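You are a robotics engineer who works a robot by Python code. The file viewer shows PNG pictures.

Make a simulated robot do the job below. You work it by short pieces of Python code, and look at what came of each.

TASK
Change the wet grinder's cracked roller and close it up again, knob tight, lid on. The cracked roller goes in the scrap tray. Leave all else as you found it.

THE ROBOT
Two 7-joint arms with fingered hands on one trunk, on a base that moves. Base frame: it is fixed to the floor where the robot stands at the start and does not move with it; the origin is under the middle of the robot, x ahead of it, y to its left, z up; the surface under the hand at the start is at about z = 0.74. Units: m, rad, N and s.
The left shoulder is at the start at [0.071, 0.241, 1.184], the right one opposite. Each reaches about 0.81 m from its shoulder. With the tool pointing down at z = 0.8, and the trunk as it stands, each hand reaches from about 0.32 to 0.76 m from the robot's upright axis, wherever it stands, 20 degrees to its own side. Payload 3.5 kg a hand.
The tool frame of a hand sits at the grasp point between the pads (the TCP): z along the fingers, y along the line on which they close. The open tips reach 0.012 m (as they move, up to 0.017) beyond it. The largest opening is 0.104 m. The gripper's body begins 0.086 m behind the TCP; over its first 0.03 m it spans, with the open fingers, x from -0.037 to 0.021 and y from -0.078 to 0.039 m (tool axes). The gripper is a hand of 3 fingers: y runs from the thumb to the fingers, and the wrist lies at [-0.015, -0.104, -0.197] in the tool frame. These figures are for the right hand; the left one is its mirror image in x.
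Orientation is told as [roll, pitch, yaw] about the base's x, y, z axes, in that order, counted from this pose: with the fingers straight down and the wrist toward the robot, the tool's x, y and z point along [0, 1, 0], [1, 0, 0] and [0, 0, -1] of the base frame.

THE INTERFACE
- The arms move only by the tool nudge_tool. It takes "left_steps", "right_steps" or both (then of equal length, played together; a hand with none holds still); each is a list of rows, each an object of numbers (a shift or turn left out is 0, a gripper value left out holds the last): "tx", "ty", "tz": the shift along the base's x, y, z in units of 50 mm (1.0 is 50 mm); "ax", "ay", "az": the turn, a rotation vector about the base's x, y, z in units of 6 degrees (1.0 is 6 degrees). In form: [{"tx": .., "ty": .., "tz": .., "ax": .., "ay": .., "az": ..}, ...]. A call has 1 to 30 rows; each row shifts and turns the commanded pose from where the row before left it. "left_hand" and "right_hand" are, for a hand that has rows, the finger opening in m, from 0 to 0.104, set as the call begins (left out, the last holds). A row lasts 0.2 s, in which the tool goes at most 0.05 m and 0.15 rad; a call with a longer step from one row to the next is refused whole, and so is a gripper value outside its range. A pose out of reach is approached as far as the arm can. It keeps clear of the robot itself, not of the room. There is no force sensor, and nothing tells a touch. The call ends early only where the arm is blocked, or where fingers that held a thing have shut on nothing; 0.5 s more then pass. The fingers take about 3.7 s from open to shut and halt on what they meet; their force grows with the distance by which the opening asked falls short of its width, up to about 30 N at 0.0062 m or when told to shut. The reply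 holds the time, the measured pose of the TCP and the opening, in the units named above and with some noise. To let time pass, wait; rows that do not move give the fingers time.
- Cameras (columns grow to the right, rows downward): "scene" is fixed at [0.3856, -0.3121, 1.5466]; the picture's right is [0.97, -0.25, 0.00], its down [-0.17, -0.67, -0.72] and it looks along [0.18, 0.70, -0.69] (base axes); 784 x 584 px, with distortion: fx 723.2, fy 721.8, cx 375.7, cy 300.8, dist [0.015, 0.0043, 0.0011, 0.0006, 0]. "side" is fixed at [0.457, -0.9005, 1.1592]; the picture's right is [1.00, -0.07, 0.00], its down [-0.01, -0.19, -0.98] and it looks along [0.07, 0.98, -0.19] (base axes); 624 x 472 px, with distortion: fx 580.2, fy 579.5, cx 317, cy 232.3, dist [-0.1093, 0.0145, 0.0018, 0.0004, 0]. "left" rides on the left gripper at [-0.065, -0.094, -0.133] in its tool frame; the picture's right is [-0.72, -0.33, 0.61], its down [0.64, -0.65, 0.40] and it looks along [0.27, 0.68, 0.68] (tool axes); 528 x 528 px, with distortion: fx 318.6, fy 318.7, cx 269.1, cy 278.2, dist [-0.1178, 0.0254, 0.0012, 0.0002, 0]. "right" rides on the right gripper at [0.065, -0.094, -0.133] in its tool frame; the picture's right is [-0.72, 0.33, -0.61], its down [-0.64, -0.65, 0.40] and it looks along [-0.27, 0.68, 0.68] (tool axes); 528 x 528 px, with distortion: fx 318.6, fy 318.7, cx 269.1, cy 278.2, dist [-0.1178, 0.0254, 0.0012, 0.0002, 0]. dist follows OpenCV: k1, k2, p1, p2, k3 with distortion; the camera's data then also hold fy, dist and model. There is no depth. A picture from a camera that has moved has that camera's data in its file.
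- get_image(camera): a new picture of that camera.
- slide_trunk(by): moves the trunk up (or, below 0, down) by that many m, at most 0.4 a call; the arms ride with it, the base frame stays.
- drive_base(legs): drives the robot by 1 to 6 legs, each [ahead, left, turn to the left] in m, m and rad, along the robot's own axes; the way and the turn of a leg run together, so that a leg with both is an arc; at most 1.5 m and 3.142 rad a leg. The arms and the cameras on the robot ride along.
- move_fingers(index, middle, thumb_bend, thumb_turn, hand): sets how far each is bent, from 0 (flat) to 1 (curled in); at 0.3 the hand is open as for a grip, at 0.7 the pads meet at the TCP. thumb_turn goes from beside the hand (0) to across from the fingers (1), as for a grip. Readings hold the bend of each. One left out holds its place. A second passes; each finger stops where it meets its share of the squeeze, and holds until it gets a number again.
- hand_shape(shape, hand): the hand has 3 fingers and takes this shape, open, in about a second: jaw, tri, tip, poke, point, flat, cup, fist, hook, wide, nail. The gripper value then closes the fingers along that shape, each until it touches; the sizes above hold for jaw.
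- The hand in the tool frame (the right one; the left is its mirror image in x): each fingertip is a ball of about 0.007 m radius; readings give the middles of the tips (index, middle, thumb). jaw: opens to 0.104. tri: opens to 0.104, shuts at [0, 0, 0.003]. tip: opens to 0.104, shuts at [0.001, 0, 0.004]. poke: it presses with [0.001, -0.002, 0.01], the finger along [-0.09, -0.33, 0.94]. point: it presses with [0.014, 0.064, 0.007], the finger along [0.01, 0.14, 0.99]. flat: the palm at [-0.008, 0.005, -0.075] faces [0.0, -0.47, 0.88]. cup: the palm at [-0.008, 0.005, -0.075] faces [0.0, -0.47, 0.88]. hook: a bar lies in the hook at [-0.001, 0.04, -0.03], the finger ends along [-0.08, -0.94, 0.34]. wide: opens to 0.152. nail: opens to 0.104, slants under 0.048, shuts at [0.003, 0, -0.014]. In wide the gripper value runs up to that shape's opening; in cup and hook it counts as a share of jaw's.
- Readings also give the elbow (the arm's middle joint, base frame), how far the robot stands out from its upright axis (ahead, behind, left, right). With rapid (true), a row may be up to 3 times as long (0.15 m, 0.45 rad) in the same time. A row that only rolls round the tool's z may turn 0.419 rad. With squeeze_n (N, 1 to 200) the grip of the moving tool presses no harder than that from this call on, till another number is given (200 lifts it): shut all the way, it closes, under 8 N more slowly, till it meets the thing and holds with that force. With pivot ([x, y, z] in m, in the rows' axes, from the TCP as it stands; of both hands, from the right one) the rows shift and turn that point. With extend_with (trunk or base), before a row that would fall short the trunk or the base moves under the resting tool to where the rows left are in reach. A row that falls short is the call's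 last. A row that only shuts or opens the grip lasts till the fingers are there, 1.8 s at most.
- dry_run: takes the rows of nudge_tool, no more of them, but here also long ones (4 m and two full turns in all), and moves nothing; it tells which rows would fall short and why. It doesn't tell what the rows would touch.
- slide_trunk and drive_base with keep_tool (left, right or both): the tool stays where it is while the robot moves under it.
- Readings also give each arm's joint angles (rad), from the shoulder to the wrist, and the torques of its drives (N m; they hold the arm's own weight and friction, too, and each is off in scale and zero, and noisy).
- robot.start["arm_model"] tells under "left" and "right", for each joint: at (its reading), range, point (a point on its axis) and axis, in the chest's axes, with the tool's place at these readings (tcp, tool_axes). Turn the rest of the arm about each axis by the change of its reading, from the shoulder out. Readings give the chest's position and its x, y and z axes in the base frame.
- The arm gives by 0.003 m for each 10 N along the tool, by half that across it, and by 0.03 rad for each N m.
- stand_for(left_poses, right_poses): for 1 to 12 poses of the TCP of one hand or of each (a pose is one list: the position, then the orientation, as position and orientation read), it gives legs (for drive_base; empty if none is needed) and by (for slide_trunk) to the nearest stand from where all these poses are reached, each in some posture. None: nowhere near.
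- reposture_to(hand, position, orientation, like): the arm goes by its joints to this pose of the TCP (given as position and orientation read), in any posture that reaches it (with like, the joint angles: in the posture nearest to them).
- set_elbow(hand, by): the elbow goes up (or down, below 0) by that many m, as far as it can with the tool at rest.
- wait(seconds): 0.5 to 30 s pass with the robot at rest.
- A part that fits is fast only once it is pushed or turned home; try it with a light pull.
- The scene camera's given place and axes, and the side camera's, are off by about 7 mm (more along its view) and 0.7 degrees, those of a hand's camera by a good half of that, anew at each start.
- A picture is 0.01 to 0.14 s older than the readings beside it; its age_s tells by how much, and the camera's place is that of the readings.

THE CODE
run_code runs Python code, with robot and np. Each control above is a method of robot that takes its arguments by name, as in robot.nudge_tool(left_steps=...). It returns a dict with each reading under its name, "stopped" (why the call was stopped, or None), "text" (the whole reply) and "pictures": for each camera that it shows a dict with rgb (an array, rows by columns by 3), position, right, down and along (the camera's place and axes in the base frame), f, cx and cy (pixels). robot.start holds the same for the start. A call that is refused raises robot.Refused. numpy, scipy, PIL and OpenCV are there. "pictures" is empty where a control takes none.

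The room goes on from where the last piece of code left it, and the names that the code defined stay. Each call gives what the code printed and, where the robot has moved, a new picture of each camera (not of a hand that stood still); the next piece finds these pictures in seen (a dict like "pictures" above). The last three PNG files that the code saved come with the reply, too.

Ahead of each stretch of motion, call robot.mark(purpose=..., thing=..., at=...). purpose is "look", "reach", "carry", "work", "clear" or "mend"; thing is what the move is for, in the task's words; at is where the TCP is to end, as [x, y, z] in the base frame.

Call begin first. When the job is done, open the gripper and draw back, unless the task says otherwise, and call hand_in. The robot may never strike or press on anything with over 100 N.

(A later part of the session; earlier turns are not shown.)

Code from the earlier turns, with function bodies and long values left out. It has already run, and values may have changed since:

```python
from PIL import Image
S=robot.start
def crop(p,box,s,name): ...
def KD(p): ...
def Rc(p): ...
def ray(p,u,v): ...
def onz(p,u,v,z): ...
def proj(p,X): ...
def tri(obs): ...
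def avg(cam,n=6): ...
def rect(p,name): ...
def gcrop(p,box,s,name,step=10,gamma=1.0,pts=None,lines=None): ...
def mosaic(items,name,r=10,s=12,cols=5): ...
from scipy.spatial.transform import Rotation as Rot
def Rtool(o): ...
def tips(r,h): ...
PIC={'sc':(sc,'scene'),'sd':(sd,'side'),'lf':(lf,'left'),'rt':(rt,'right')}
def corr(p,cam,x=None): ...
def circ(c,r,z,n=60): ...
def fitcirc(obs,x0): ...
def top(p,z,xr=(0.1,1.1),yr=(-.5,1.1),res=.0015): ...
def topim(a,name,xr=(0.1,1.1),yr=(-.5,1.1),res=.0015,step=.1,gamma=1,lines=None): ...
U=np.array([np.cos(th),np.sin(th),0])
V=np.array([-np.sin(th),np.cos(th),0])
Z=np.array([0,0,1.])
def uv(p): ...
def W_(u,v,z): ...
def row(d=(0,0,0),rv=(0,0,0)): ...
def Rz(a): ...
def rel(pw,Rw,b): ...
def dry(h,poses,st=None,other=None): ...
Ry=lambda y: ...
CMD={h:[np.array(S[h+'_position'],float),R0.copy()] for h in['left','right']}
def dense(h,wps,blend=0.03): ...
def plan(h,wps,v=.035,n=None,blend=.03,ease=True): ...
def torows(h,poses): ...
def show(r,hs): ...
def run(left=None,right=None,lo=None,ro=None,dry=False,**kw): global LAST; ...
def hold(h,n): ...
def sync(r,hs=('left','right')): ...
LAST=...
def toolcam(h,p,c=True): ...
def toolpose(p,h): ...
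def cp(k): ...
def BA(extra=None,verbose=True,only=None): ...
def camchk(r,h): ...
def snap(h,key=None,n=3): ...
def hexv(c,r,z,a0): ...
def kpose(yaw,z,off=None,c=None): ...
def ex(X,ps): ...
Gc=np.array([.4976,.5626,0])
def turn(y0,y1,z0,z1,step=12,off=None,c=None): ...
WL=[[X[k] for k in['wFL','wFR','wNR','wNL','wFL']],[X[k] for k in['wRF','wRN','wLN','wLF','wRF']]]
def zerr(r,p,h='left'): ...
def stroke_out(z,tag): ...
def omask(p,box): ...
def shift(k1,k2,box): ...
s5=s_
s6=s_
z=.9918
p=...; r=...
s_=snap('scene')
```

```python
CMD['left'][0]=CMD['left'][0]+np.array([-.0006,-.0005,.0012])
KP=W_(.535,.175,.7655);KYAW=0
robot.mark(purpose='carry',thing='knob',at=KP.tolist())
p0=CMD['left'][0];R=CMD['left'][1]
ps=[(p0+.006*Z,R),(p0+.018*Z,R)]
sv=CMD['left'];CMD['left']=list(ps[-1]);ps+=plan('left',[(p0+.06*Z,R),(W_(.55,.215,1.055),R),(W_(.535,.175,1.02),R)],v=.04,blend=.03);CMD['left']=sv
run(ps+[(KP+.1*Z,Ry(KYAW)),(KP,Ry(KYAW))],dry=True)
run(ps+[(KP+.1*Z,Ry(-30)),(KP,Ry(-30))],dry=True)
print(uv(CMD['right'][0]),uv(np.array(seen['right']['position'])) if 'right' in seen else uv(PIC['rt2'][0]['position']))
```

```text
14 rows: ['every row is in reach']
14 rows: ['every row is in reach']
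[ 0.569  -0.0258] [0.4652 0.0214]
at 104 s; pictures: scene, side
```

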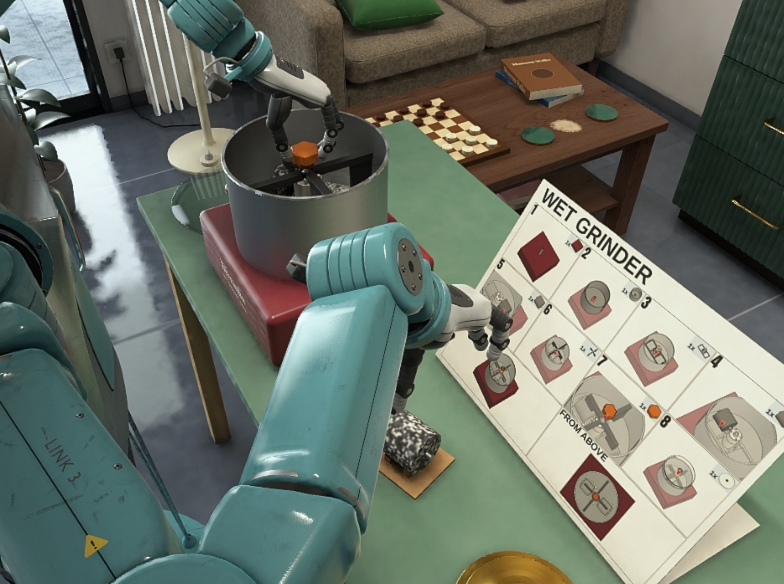

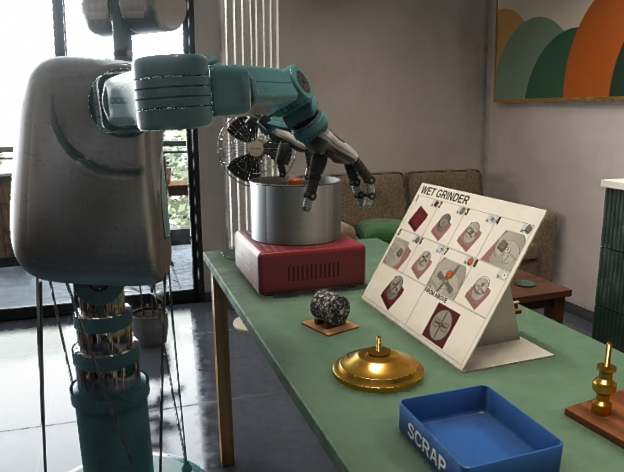

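```python
KP=W_(.53,.18,.7655)
ps=[(p0+.006*Z,R),(p0+.018*Z,R)]
sv=CMD['left'];CMD['left']=list(ps[-1]);ps+=plan('left',[(p0+.058*Z,R),(W_(.535,.19,1.055),R),(W_(.53,.18,.89),R)],v=.04,blend=.06);CMD['left']=sv
print(np.array([[*uv(q[0]),q[0][2]] for q in ps]))
r=run(ps);print(uv(r['left_elbow']),r['left_elbow'][2],r['left_fingertips'])
p=snap('left','k1',3);s_=snap('scene');d_=snap('side');PIC['scW']=(s_,'scene');q=snap('right','rtk',3)
u,v=proj(cp('sd'),CMD['left'][0])[0].astype(int)
gcrop(d_,(u-30,v-25,u+30,v+25),14,'a.png',gamma=.7,pts=proj(cp('sd'),[CMD['left'][0]-z*Z for z in(0,.01,.02,.024)]))
gcrop(s_,(260,120,380,210),9,'b.png',gamma=.5)
gcrop(q,(0,0,528,528),1.5,'c.png',step=40)
```

```text
[[0.6279 0.4098 1.003 ]
 [0.6279 0.4098 1.015 ]
 [0.6279 0.4098 1.0278]
 [0.6262 0.4059 1.0492]
 [0.6142 0.3774 1.055 ]
 [0.5999 0.3436 1.055 ]
 [0.5856 0.3098 1.055 ]
 [0.5713 0.276  1.055 ]
 [0.5571 0.2422 1.055 ]
 [0.5452 0.2141 1.0483]
 [0.5373 0.1957 1.0305]
 [0.5334 0.1869 1.0015]
 [0.5323 0.1845 0.9651]
 [0.5312 0.1823 0.9284]
 [0.5304 0.1808 0.9028]
 [0.53   0.18   0.89  ]]
t=107.3 left pos [0.4636, 0.3114, 0.8896] ori [-0.1 -0.1  0. ] err mm [-0.7 -1.3 -0.4] deg [-0.1 -0.1 -0. ] open 0.0259 
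    tq [10.93, 1.2, 5.16, 0.95, -0.62, -0.23, 0.07] q [1.632, -0.052, -1.838, 1.899, 0.764, -1.478, 1.819]
[0.5144 0.4817] 1.1535 [[-0.0058, 0.0176, 0.0044], [0.0114, 0.0205, 0.0044], [0.001, -0.0262, 0.003]]
   cam-derived [0.463  0.3139 0.8882] err mm [-1.3  1.2 -1.8] [-0.13 -0.02  0.15]
   cam-derived [0.5562 0.1233 0.9996] err mm [ 0.3 -1.  -0.9] [-0.04 -0.09 -0.01]
at 107 s; pictures: scene, left, side, a.png, b.png, c.png
```

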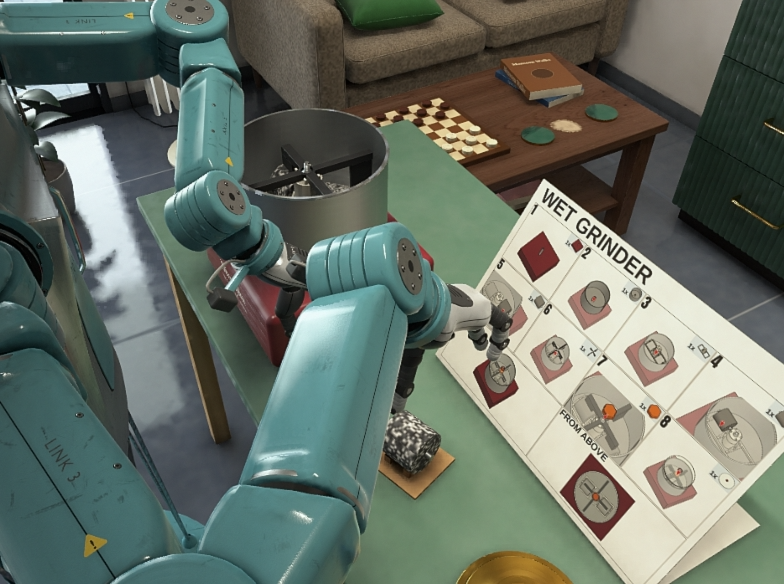

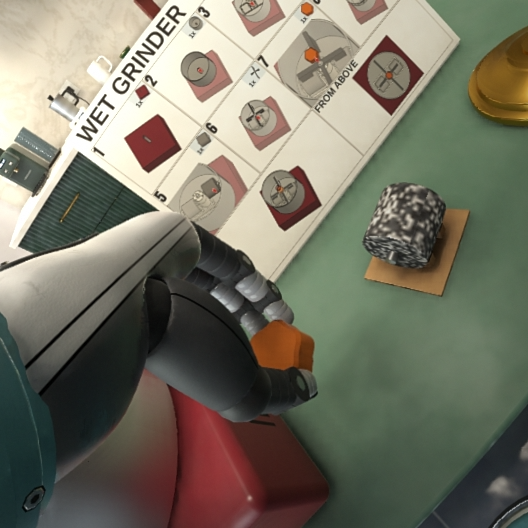

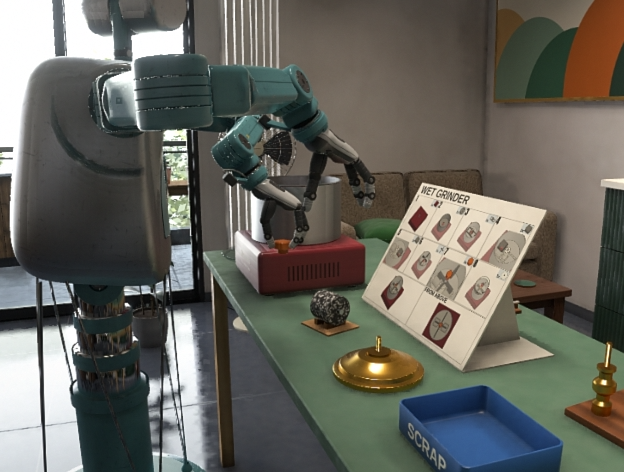

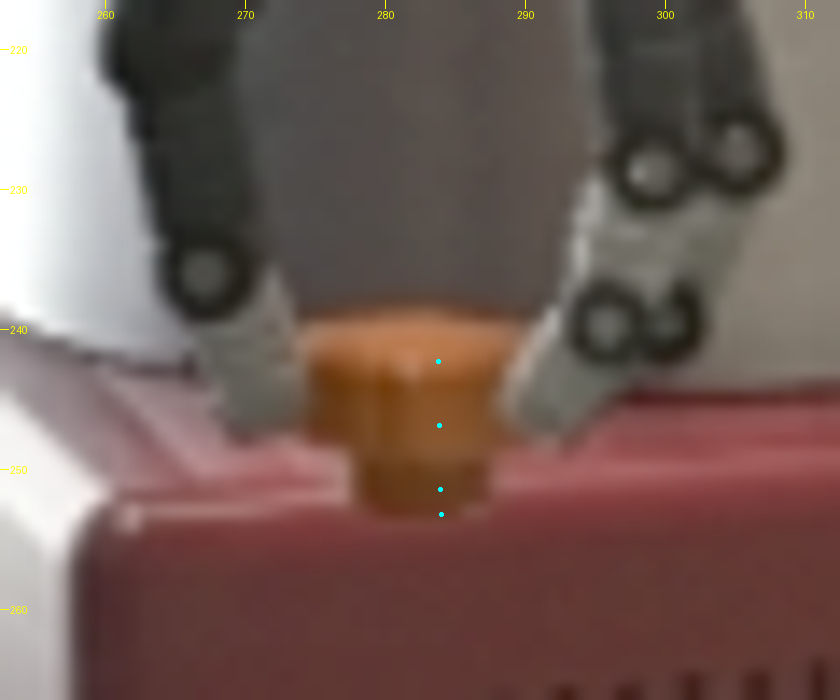

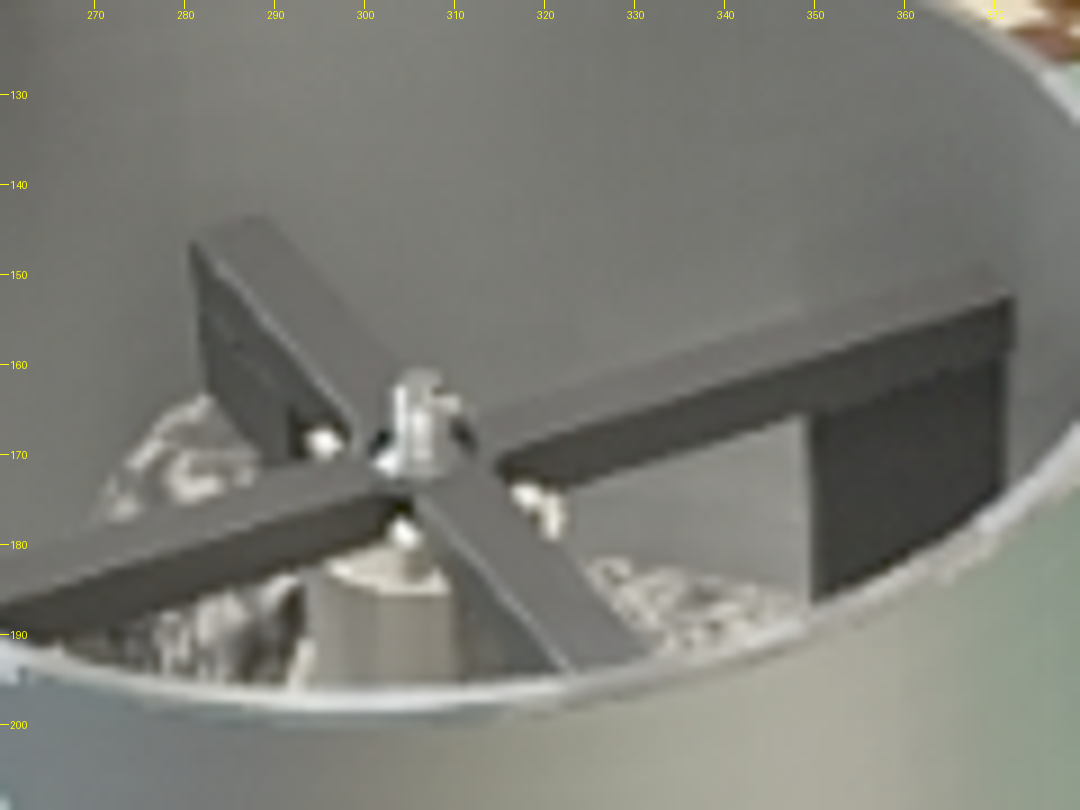

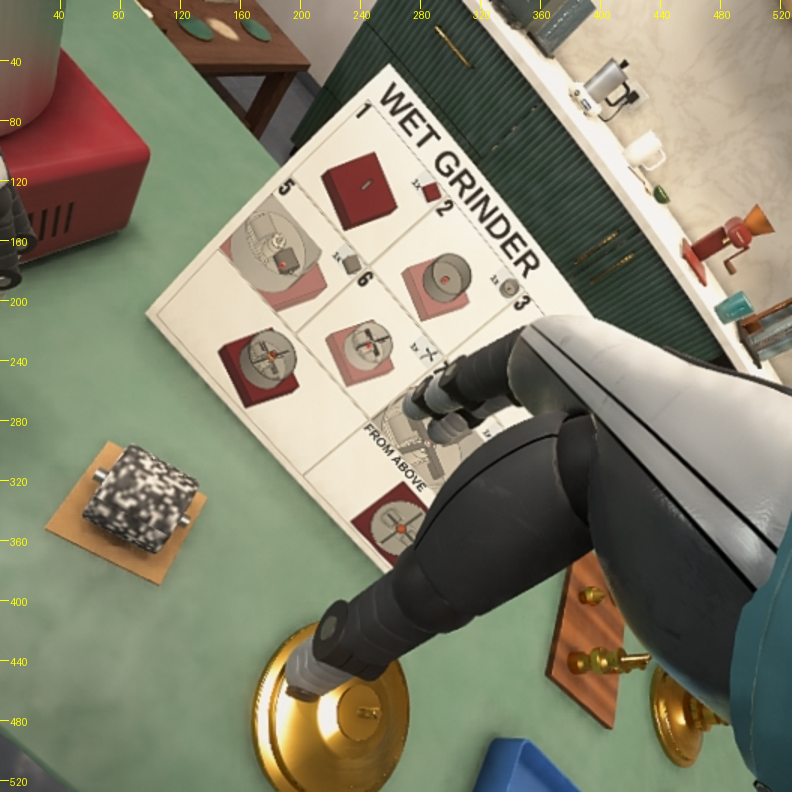

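```python
AM=S['arm_model']
def fk(h,q,st=None):
    st=st or LAST;m=AM[h];R=np.array(st['chest axes']).T;t=np.array(st['chest position'],float);pts=[];axs=[]
    for a0,pt,ax,qi in zip(m['at'],m['point'],m['axis'],q):
        pt=np.array(pt);ax=np.array(ax)/np.linalg.norm(ax);pts.append(R@pt+t);axs.append(R@ax)
        Rj=Rot.from_rotvec(ax*(qi-a0)).as_matrix();t=t+R@(pt-Rj@pt);R=R@Rj
    return R@np.array(m['tcp'])+t,R@np.array(m['tool_axes']).T,np.array(pts),np.array(axs)
def jac(h,q):
    p,R,pts,axs=fk(h,q);return np.vstack([np.cross(axs,p-pts).T,axs.T])
def ikpath(h,poses,q=None):
    q=np.array(LAST[h+'_joint angles'] if q is None else q,float);lo,hi=np.array(AM[h]['range']).T;out=[]
    for P_,R_ in poses:
        for it in range(40):
            p,R,_,_=fk(h,q);e=np.r_[P_-p,Rot.from_matrix(R_@R.T).as_rotvec()]
            if np.abs(e).max()<1e-4:break
            J=jac(h,q);dq=np.linalg.pinv(J,1e-3)@e
            act=((q>=hi)&(dq>0))|((q<=lo)&(dq<0));J[:,act]=0;dq=np.linalg.pinv(J,1e-3)@e
            q=np.clip(q+dq*min(1,.1/max(np.abs(dq).max(),1e-9)),lo,hi)
        out.append(q.copy())
    return out
def drumdist(P):
    P=np.atleast_2d(P);rr=np.linalg.norm(P[:,:2]-Gc[:2],axis=1);return np.hypot(np.maximum(rr-.117,0),np.maximum(P[:,2]-1.0,0))
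print(fk('left',LAST['left_joint angles'])[0],fk('left',LAST['left_joint angles'])[2][3],LAST['left_elbow'])
KP=W_(.53,.18,.7635)
ps=plan('left',[(KP+.008*Z,R)],v=.035)+[(KP+.002*Z,R),(KP,R)]
for q in ikpath('left',ps):
    p_,R_,pts,axs=fk('left',q);a=pts[5];b_=pts[5]+(pts[4]-pts[5])/np.linalg.norm(pts[4]-pts[5])*.28
    print(q,uv(pts[3]),pts[3][2],drumdist(np.linspace(a,b_,20)).min())
```

```text
[0.4637 0.312  0.8879] [0.3701 0.5994 1.1508] [0.3701, 0.5997, 1.1535]
[ 1.6109 -0.0561 -1.8644  1.8825  0.7365 -1.4629  1.8262] [0.5134 0.4804] 1.1437906548065406 0.11240393238178718
[ 1.5585 -0.0673 -1.9218  1.8385  0.6745 -1.4251  1.845 ] [0.5102 0.4776] 1.126812591111168 0.0907424458382481
[ 1.5044 -0.0798 -1.9756  1.7843  0.6156 -1.3844  1.8616] [0.5059 0.4744] 1.1097225457819415 0.07048827315906285
[ 1.4485 -0.0937 -2.0256  1.7198  0.5604 -1.3405  1.8763] [0.5003 0.4708] 1.0925669414989883 0.05224668746620957
[ 1.4197 -0.1013 -2.0491  1.6836  0.5341 -1.3172  1.8828] [0.4971 0.4689] 1.0839605626788098 0.043754053464111806
[ 1.4078 -0.1044 -2.0583  1.6682  0.5237 -1.3075  1.8853] [0.4956 0.4681] 1.0804709250256384 0.04074877823056517
[ 1.4039 -0.1055 -2.0613  1.663   0.5203 -1.3042  1.8862] [0.4952 0.4678] 1.0793082149269624 0.03982273538258496
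at 107 s; pictures: none, as the robot has not moved
```

```python
def swivel(h,q,dz):
    q=np.array(q,float);P_,R_,pts,_=fk(h,q);z1=pts[3][2]+dz
    for i in range(200):
        z=fk(h,q)[2][3][2]
        if abs(z-z1)<.001:break
        n=np.linalg.svd(jac(h,q))[2][-1];g=(fk(h,q+1e-3*n)[2][3][2]-z)
        q=ikpath(h,[(P_,R_)],q+.01*n*np.sign(g*(z1-z)))[0]
    return q
def fclear(h,q):
    p_,R_,pts,axs=fk(h,q);a=pts[5];b_=pts[5]+(pts[4]-pts[5])/np.linalg.norm(pts[4]-pts[5])*.28
    return drumdist(np.linspace(a,b_,20)).min()
for dz in(0,.04,.07):
    q0=swivel('left',LAST['left_joint angles'],dz)
    for (u,v,yaw) in[(.53,.18,0),(.53,.18,15),(.50,.17,0),(.50,.17,15),(.49,.16,15)]:
        ps=plan('left',[(W_(u,v,.7635),Ry(yaw))],n=6);q=ikpath('left',ps,q0)[-1];e=fk('left',q)[2][3]
        print(dz,u,v,yaw,q.round(2),uv(e),round(e[2],3),round(fclear('left',q),3))
```

```text
0 0.53 0.18 0 [ 1.4  -0.11 -2.06  1.66  0.52 -1.3   1.89] [0.4952 0.4678] 1.079 0.04
0 0.53 0.18 15 [ 1.36 -0.18 -2.03  1.58  0.58 -1.47  2.05] [0.4859 0.4462] 1.069 0.042
0 0.5 0.17 0 [ 1.38 -0.16 -2.08  1.7   0.51 -1.38  1.94] [0.4898 0.4525] 1.075 0.046
0 0.5 0.17 15 [ 1.34 -0.23 -2.04  1.61  0.58 -1.54  2.11] [0.479  0.4317] 1.064 0.047
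0 0.49 0.16 15 [ 1.32 -0.27 -2.05  1.59  0.59 -1.55  2.12] [0.474  0.4208] 1.062 0.049
0.04 0.53 0.18 0 [ 1.52 -0.17 -2.18  1.66  0.6  -1.23  2.01] [0.5004 0.4491] 1.11 0.056
0.04 0.53 0.18 15 [ 1.48 -0.24 -2.14  1.58  0.7  -1.39  2.17] [0.4915 0.4291] 1.1 0.062
0.04 0.5 0.17 0 [ 1.5  -0.23 -2.18  1.7   0.6  -1.3   2.07] [0.4946 0.4332] 1.106 0.066
0.04 0.5 0.17 15 [ 1.46 -0.3  -2.15  1.61  0.7  -1.45  2.22] [0.4844 0.414 ] 1.096 0.07
0.04 0.49 0.16 15 [ 1.44 -0.33 -2.15  1.59  0.71 -1.47  2.23] [0.4791 0.4034] 1.093 0.074
0.07 0.53 0.18 0 [ 1.61 -0.24 -2.27  1.66  0.66 -1.16  2.11] [0.5003 0.4315] 1.134 0.071
0.07 0.53 0.18 15 [ 1.57 -0.3  -2.23  1.58  0.79 -1.31  2.25] [0.4916 0.4127] 1.124 0.079
0.07 0.5 0.17 0 [ 1.59 -0.3  -2.27  1.7   0.67 -1.23  2.17] [0.4938 0.4152] 1.13 0.084
0.07 0.5 0.17 15 [ 1.55 -0.36 -2.24  1.61  0.79 -1.37  2.31] [0.4841 0.3974] 1.121 0.09
0.07 0.49 0.16 15 [ 1.54 -0.4  -2.23  1.59  0.81 -1.39  2.32] [0.4784 0.3872] 1.118 0.096
at 107 s; pictures: none, as the robot has not moved
```

```python
r=robot.set_elbow(hand='left',by=.06);LAST=r;show(r,['left']);print(uv(r['left_elbow']),r['left_elbow'][2])
KP=W_(.51,.175,.7635);KYAW=8
ps=plan('left',[(KP+.012*Z,Ry(KYAW))],v=.035)
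cl=[fclear('left',q) for q in ikpath('left',ps+[(KP,Ry(KYAW))])];print(cl)
if min(cl)>.07 and not r['stopped']:
    r=run(plan('left',[(KP+.03*Z,Ry(KYAW))],v=.035));print(uv(r['left_elbow']),r['left_elbow'][2],fclear('left',r['left_joint angles']))
    print([fclear('left',q) for q in ikpath('left',[(KP,Ry(KYAW))])])
```

```text
t=108.4 left pos [0.4634, 0.3116, 0.8897] ori [-0.2 -0.1  0. ] err mm [-0.9 -1.1 -0.3] deg [-0.2 -0.1 -0. ] open 0.026 
    tq [10.84, 2.39, 5.06, -0.1, -0.46, -0.38, 0.03] q [1.826, -0.122, -1.984, 1.899, 0.878, -1.318, 1.972]
[0.5124 0.4619] 1.205
[np.float64(0.13966415033624077), np.float64(0.121215467201652), np.float64(0.10378860755907911), np.float64(0.08784304559511642), np.float64(0.08017138567315803), np.float64(0.07379769130857426)]
t=109.7 left pos [0.4466, 0.3024, 0.7929] ori [0.  0.1 8. ] err mm [ 0.3 -0.2 -0.6] deg [-0.   0.1  0. ] open 0.0265 
    tq [10.77, -0.97, 4.63, 1.66, -0.58, -0.4, 0.13] q [1.347, -0.131, -1.944, 1.717, 0.534, -1.534, 1.934]
[0.4899 0.4598] 1.0677 0.046594361297209036
[np.float64(0.03492216047703203)]
at 110 s; pictures: scene, left, side
```

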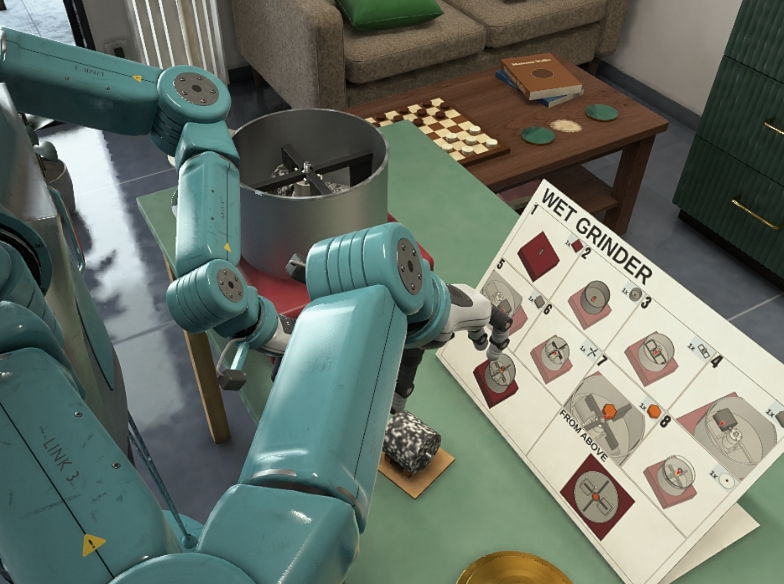

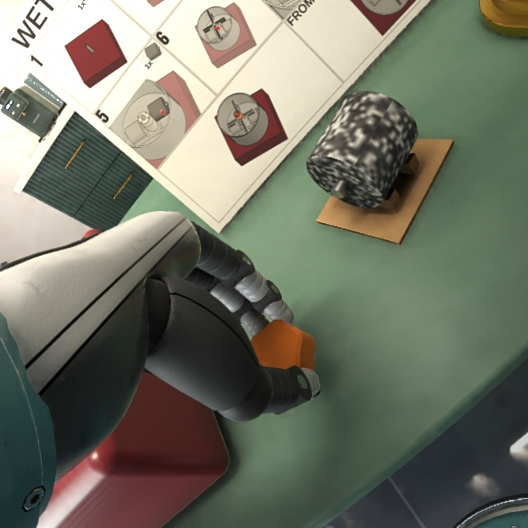

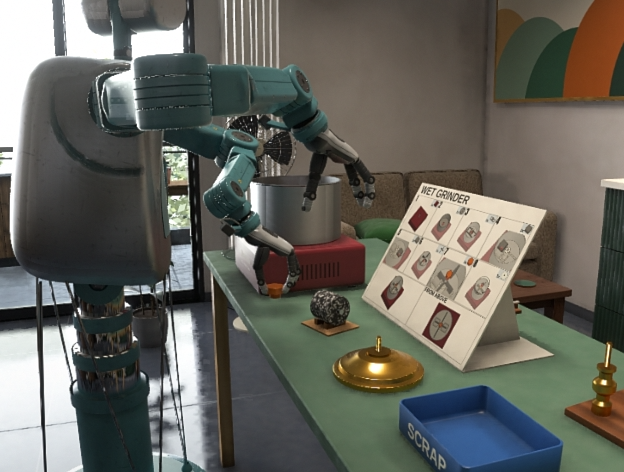

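```python
s_=snap('scene');PIC['tmp']=(s_,'scene');print('grinder shift px',shift('scW','tmp',(260,100,395,215)))
snap('left','k2',4)
r=robot.set_elbow(hand='left',by=.09);LAST=r;show(r,['left']);print(uv(r['left_elbow']),r['left_elbow'][2],fclear('left',r['left_joint angles']))
if not r['stopped'] and fclear('left',r['left_joint angles'])>.09:
    r=run([(KP+.007*Z,Ry(KYAW)),(KP,Ry(KYAW))]);print(uv(r['left_elbow']),r['left_elbow'][2],fclear('left',r['left_joint angles']))
p=snap('left','k3',3);d_=snap('side')
u,v=proj(cp('sd'),CMD['left'][0])[0].astype(int)
gcrop(d_,(u-30,v-25,u+30,v+25),14,'a.png',gamma=.7,pts=proj(cp('sd'),[CMD['left'][0]-z*Z for z in(0,.01,.0225)]))
```

```text
grinder shift px [0.0021 0.0155]
   cam-derived [0.4454 0.3025 0.7934] err mm [-0.9 -0.1 -0.1] [-0.11  0.1   0.02]
t=111.0 left pos [0.4467, 0.3019, 0.793] ori [-0.1 -0.1  7.9] err mm [ 0.4 -0.7 -0.5] deg [-0.1 -0.1 -0.1] open 0.0259 
    tq [10.02, 1.61, 4.22, -0.39, -0.34, -0.52, 0.03] q [1.702, -0.333, -2.243, 1.717, 0.819, -1.264, 2.274]
[0.4952 0.4045] 1.1639 0.11099874147505889
t=111.9 left pos [0.4457, 0.3003, 0.7621] ori [ 0.  -0.1  7.8] err mm [-0.6 -2.3 -1.4] deg [ 0.  -0.1 -0.2] open 0.0259 
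    tq [10.85, 0.61, 4.09, 0.36, -0.29, -0.49, 0.15] q [1.562, -0.302, -2.243, 1.644, 0.717, -1.292, 2.22]
[0.49   0.4158] 1.1229 0.08099248071589629
   cam-derived [0.4462 0.3015 0.7628] err mm [-0.1 -1.1 -0.7] [-0.12 -0.01  0.05]
at 112 s; pictures: scene, left, side, a.png
```

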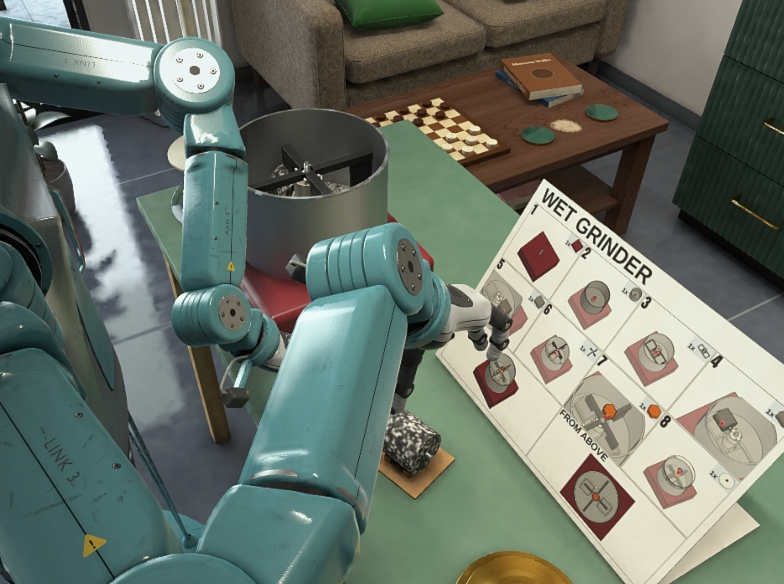

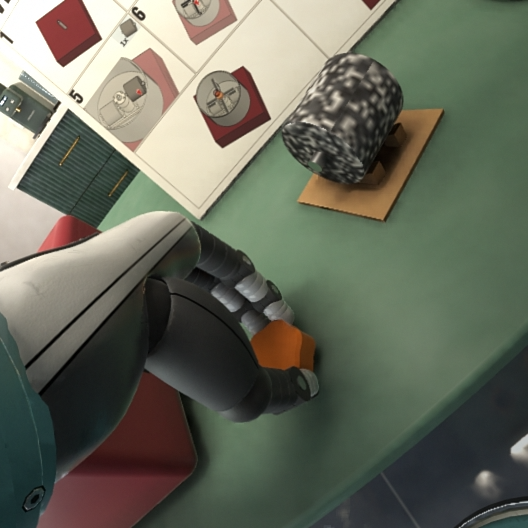

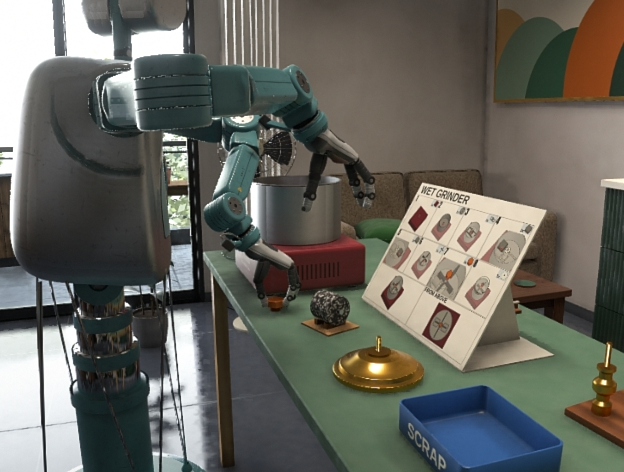

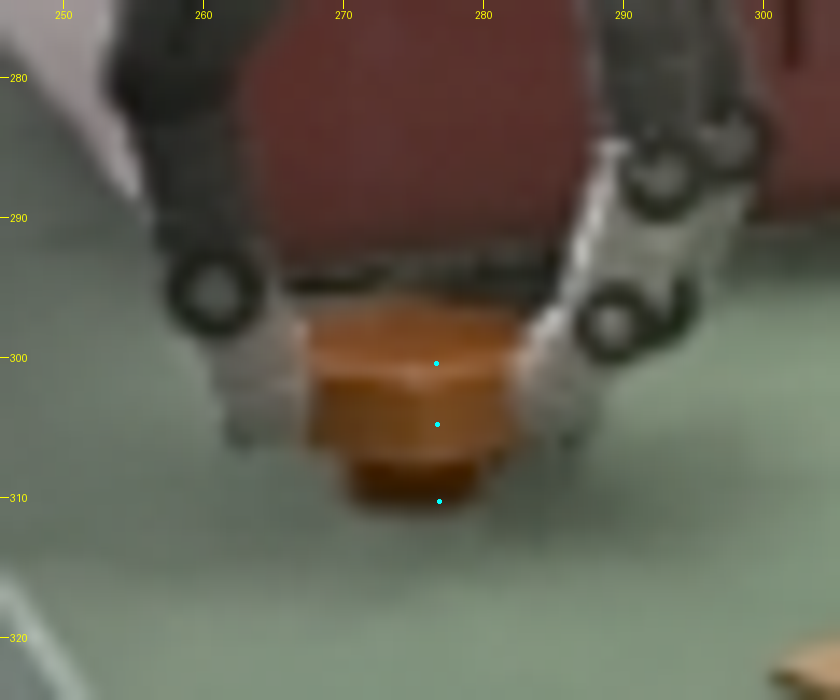

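```python
def GW(u,v,z): return Gc+u*U+v*V+z*Z
def guv(p): return np.r_[uv(np.array(p)-Gc),p[2]]
ims=[]
for k in['lf3','lf8','lf11','lf16','lf22','s7b','s6b','lf9']:
    l=cp(k);u,v=proj(l,GW(0,0,.95))[0].astype(int)
    gcrop(l,(u-35,v-40,u+45,v+40),5,'/tmp/t.bmp',gamma=.5);ims.append(np.array(Image.open('/tmp/t.bmp')))
Image.fromarray(np.vstack([np.hstack(ims[:4]),np.hstack(ims[4:])])).save('a.png')
print(guv(tri([(cp('lf3'),354,368),(cp('scW'),304.4,178.3)])[0]))
for z in(.95,.955,.96):print(z,guv(onz(cp('lf8'),354,361.5,z)),guv(onz(cp('lf8'),340,391,z)),guv(onz(cp('lf3'),354,368,z)))
```

```text
[-0.0113 -0.015   0.9622]
0.95 [-0.0104  0.0092  0.95  ] [0.012  0.0093 0.95  ] [-0.0061 -0.0118  0.95  ]
0.955 [-0.0104  0.0117  0.955 ] [0.0114 0.0118 0.955 ] [-0.0083 -0.0131  0.955 ]
0.96 [-0.0104  0.0143  0.96  ] [0.0109 0.0143 0.96  ] [-0.0104 -0.0144  0.96  ]
at 112 s; pictures: a.png
```

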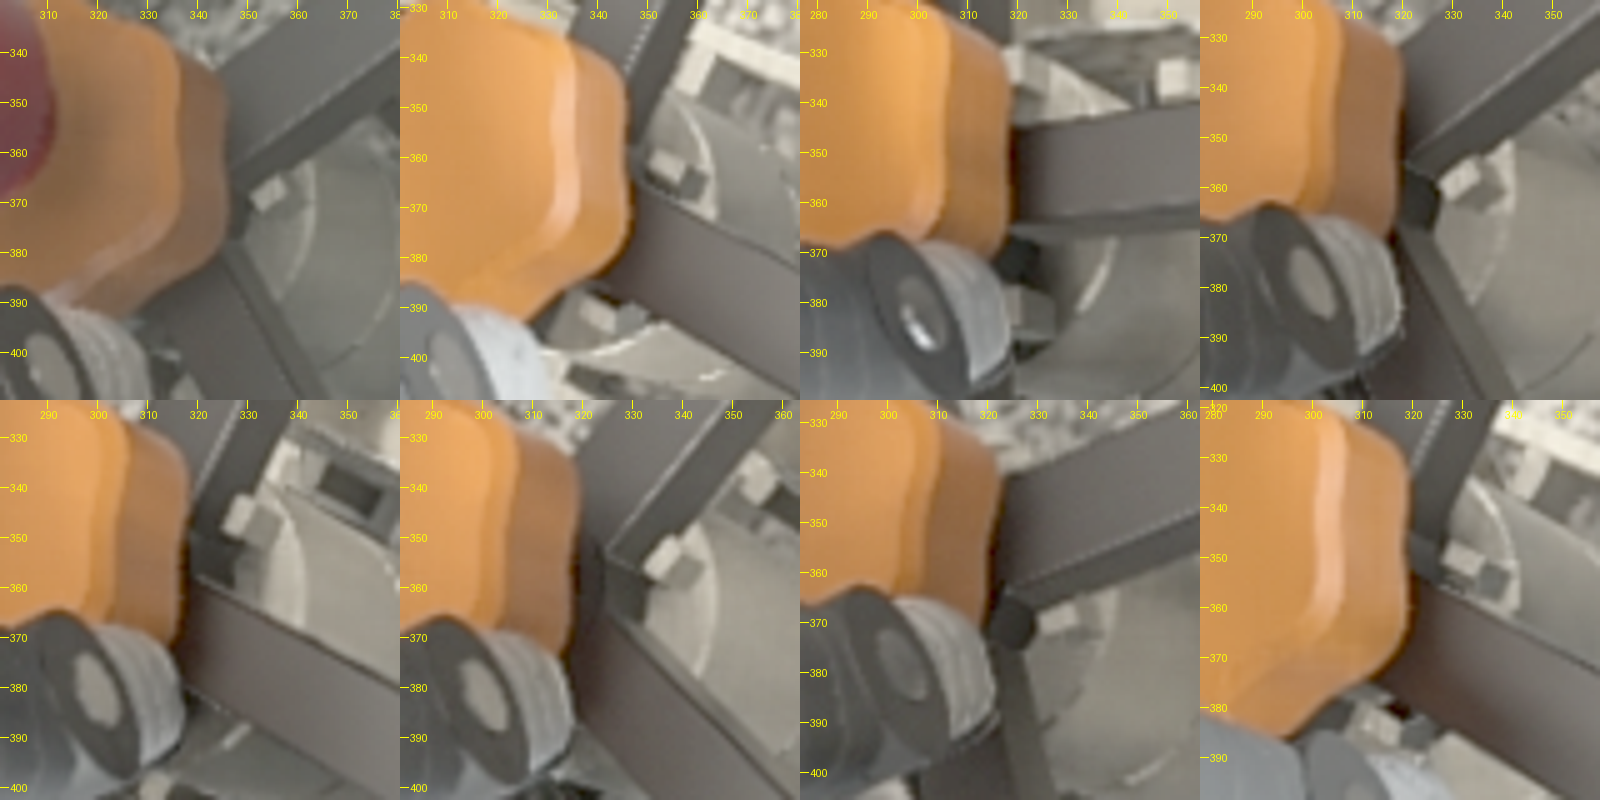

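```python
robot.mark(purpose='clear',thing='knob',at=KP.tolist())
r=run(hold('left',1),lo=.056);print(r['left_elbow'])
p=snap('left','k4',4);KPcmd=KP.copy()
off=np.array([-.0004,-.0007,-.0007]);CMD['left'][0]=CMD['left'][0]+off;KPcmd=KP+off
WG=GW(.0015,.037,.962);RW=Ry(15.2)
robot.mark(purpose='reach',thing='wiper',at=WG.tolist())
p0=CMD['left'][0]
sv=CMD['left'];ps=[(p0+.03*Z,sv[1])];CMD['left']=list(ps[-1]);ps+=plan('left',[(W_(.53,.19,1.05),Ry(10)),(WG+.085*Z,RW),(WG+.035*Z,RW)],v=.045,blend=.06);CMD['left']=sv
print(np.array([[*uv(q[0]),q[0][2],drumdist(q[0])[0]] for q in ps]))
run(ps,dry=True)
if fclear('left',r['left_joint angles'])>.07:
    r=run(ps)
    p=snap('left','w1',5);l=cp('w1')
    gcrop(p,(200,190,528,528),4,'a.png',gamma=.55,lines=[proj(l,L) for L in WL])
gcrop(PIC['k4'][0],(220,270,380,430),4,'b.png',gamma=.7)
```

```text
t=113.3 left pos [0.4457, 0.3004, 0.7623] ori [-0.1 -0.1  7.9] err mm [-0.6 -2.2 -1.2] deg [-0.1 -0.1 -0.1] open 0.0544 
    tq [10.19, -0.13, 3.85, 0.34, -0.4, -0.47, 0.09] q [1.564, -0.302, -2.243, 1.646, 0.717, -1.292, 2.222]
[0.3638, 0.5297, 1.1229]
   cam-derived [0.4462 0.3017 0.7629] err mm [-0.1 -0.9 -0.6] [-0.16 -0.03  0.06]
[[0.5094 0.1744 0.7928 0.1488]
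 [0.5107 0.1754 0.8084 0.1474]
 [0.5132 0.1773 0.8396 0.1446]
 [0.5167 0.18   0.8841 0.1406]
 [0.5203 0.1827 0.9286 0.1367]
 [0.5239 0.1853 0.9731 0.1327]
 [0.5283 0.1908 1.0145 0.1268]
 [0.537  0.2098 1.0403 0.1125]
 [0.5504 0.2433 1.0493 0.0848]
 [0.5663 0.2851 1.0489 0.0546]
 [0.5823 0.3269 1.0484 0.0484]
 [0.5983 0.3687 1.0479 0.0479]
 [0.6143 0.4105 1.0475 0.0475]
 [0.6275 0.4449 1.0392 0.0392]
 [0.6292 0.4495 1.0127 0.0127]
 [0.6292 0.4495 0.997  0.    ]]
16 rows: ['every row is in reach']
t=116.9 left pos [0.4891, 0.5984, 0.997] ori [-0.3  0.  15. ] err mm [-0.2 -0.3  0. ] deg [-0.3 -0.1 -0.2] open 0.0547 
    tq [10.68, 0.44, 4.88, 0.15, -0.52, -0.05, 0.14] q [1.756, 0.843, -1.585, 2.199, 0.97, -1.433, 1.398]
   cam-derived [0.4893 0.5987 0.9974] err mm [0.  0.  0.4] [-0.32 -0.1  -0.1 ]
at 117 s; pictures: scene, left, side, a.png, b.png
```

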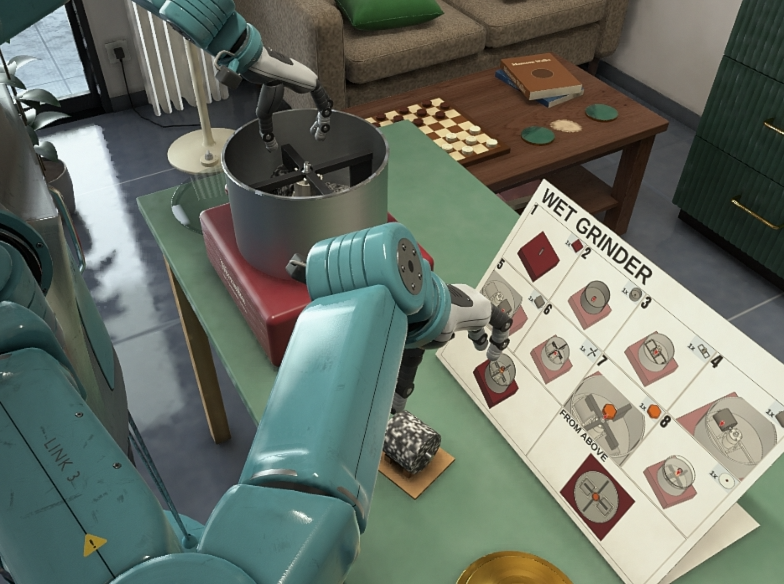

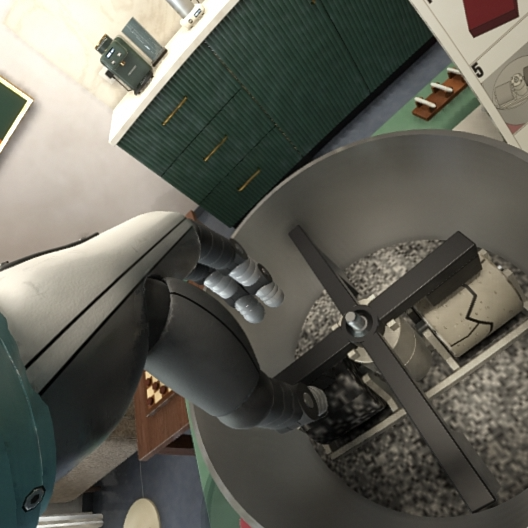

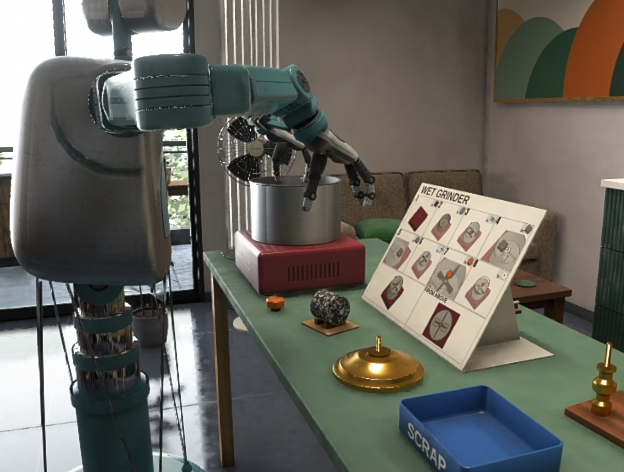

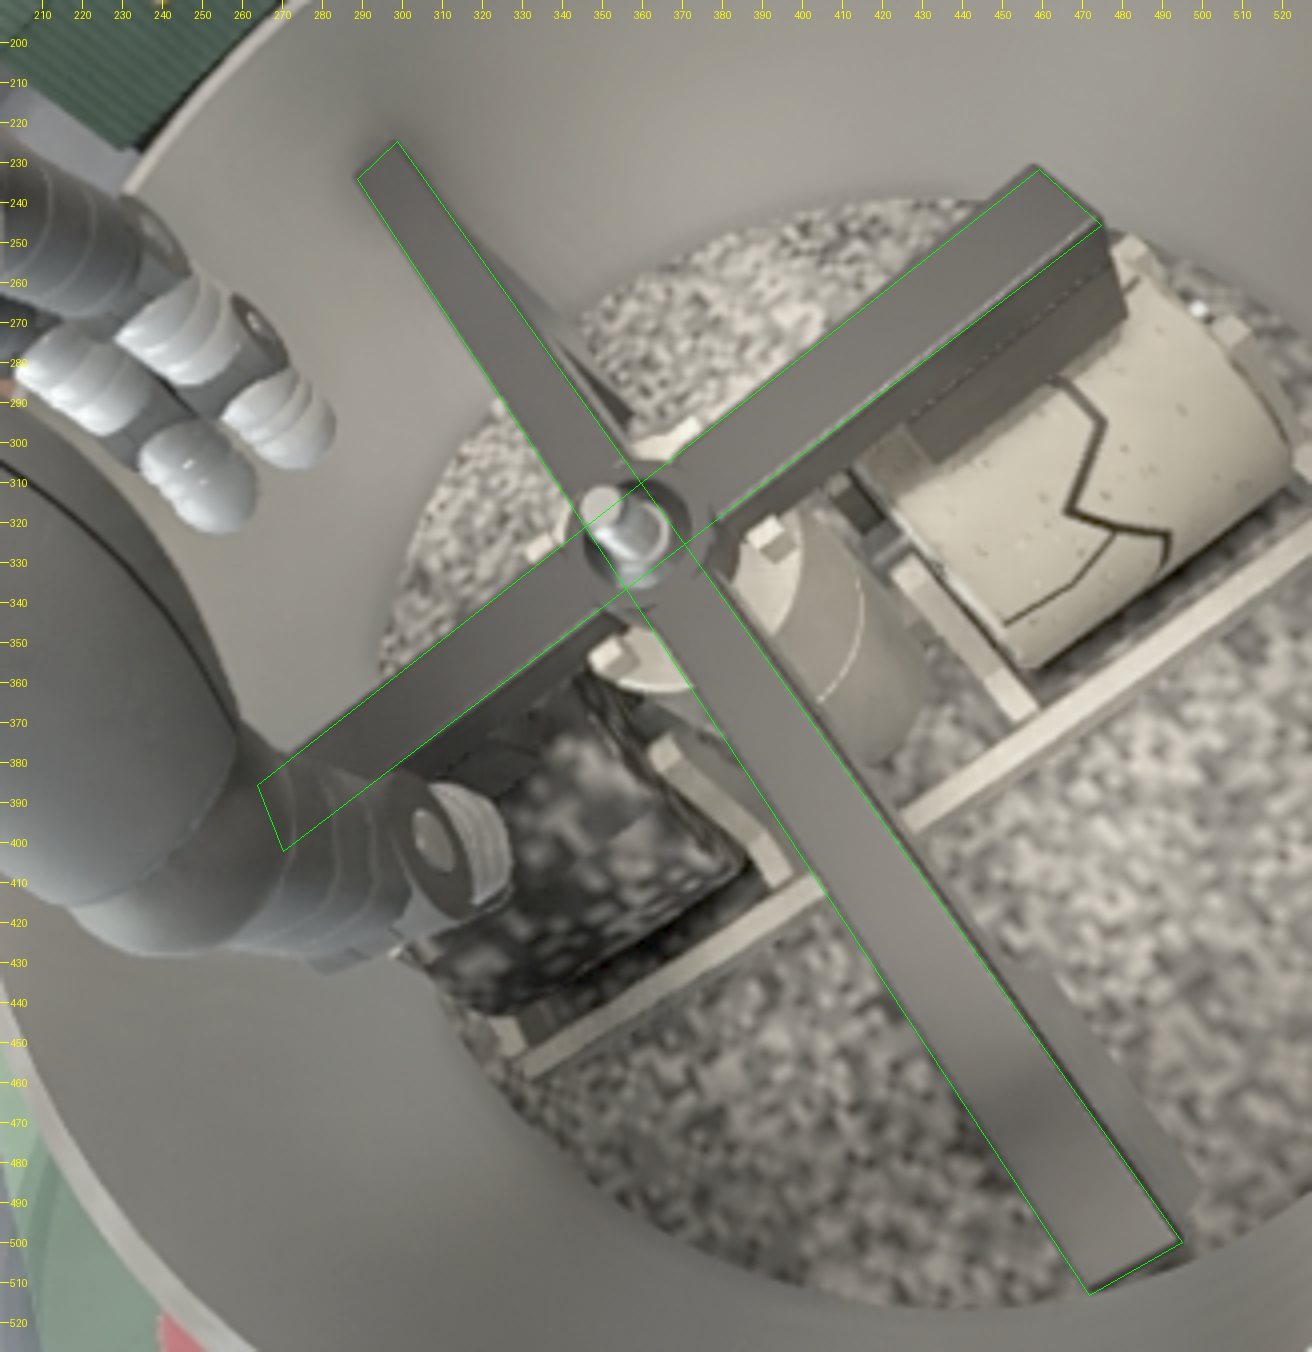

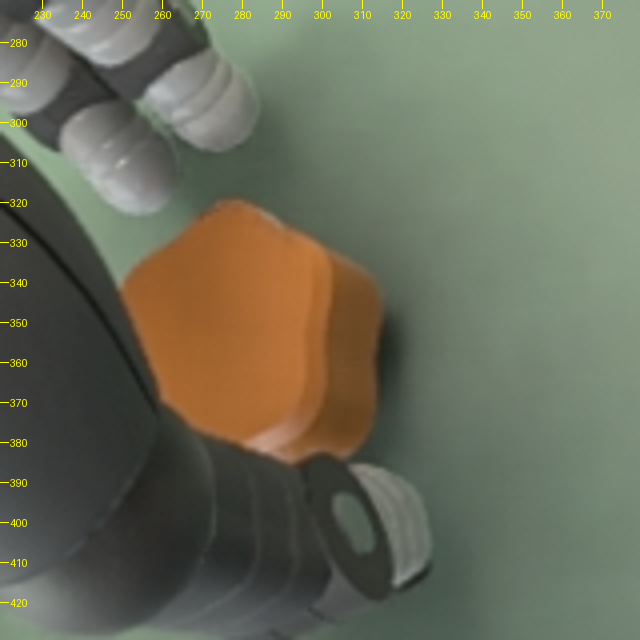

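```python
print('stud top',guv(tri([(cp('w1'),349.8,316),(cp('scW'),306,162)])[0]))
WG=GW(.0015,.038,.9615)
r=run(plan('left',[(WG,RW)],n=4),lo=.03)
snap('left','w2',4)
r=run(hold('left',1),lo=0.0);print(r['left_fingertips'])
p=snap('left','w3',5);l=cp('w3');s_=snap('scene')
gcrop(p,(200,170,528,528),3.5,'a.png',gamma=.55,lines=[proj(l,L) for L in WL])
gcrop(s_,(250,110,380,210),8,'b.png',gamma=.5)
```

```text
stud top [-0.0002 -0.0001  0.9776]
t=118.2 left pos [0.4894, 0.5986, 0.9616] ori [-0.3  0.  15. ] err mm [ 0.3 -1.1  0.1] deg [-0.3 -0.1 -0.2] open 0.0274 
    tq [10.55, 1.82, 5.03, 0.39, -0.46, -0.05, 0.08] q [1.709, 0.845, -1.653, 2.199, 0.876, -1.382, 1.438]
   cam-derived [0.4886 0.5998 0.9616] err mm [-0.5  0.1  0.1] [-0.23 -0.18 -0.2 ]
t=119.8 left pos [0.4894, 0.5982, 0.962] ori [-0.3 -0.1 15. ] err mm [ 0.3 -1.5  0.5] deg [-0.2 -0.2 -0.2] open 0.0048 
    tq [10.52, 2.05, 4.87, 0.44, -0.45, -0.13, 0.05] q [1.709, 0.845, -1.651, 2.199, 0.876, -1.382, 1.438]
[[-0.0054, 0.009, 0.0045], [0.0121, 0.0094, 0.0029], [0.001, -0.0134, 0.0036]]
   cam-derived [0.4885 0.5994 0.962 ] err mm [-0.5 -0.2  0.5] [-0.28 -0.23 -0.22]
at 120 s; pictures: scene, left, side, a.png, b.png
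```

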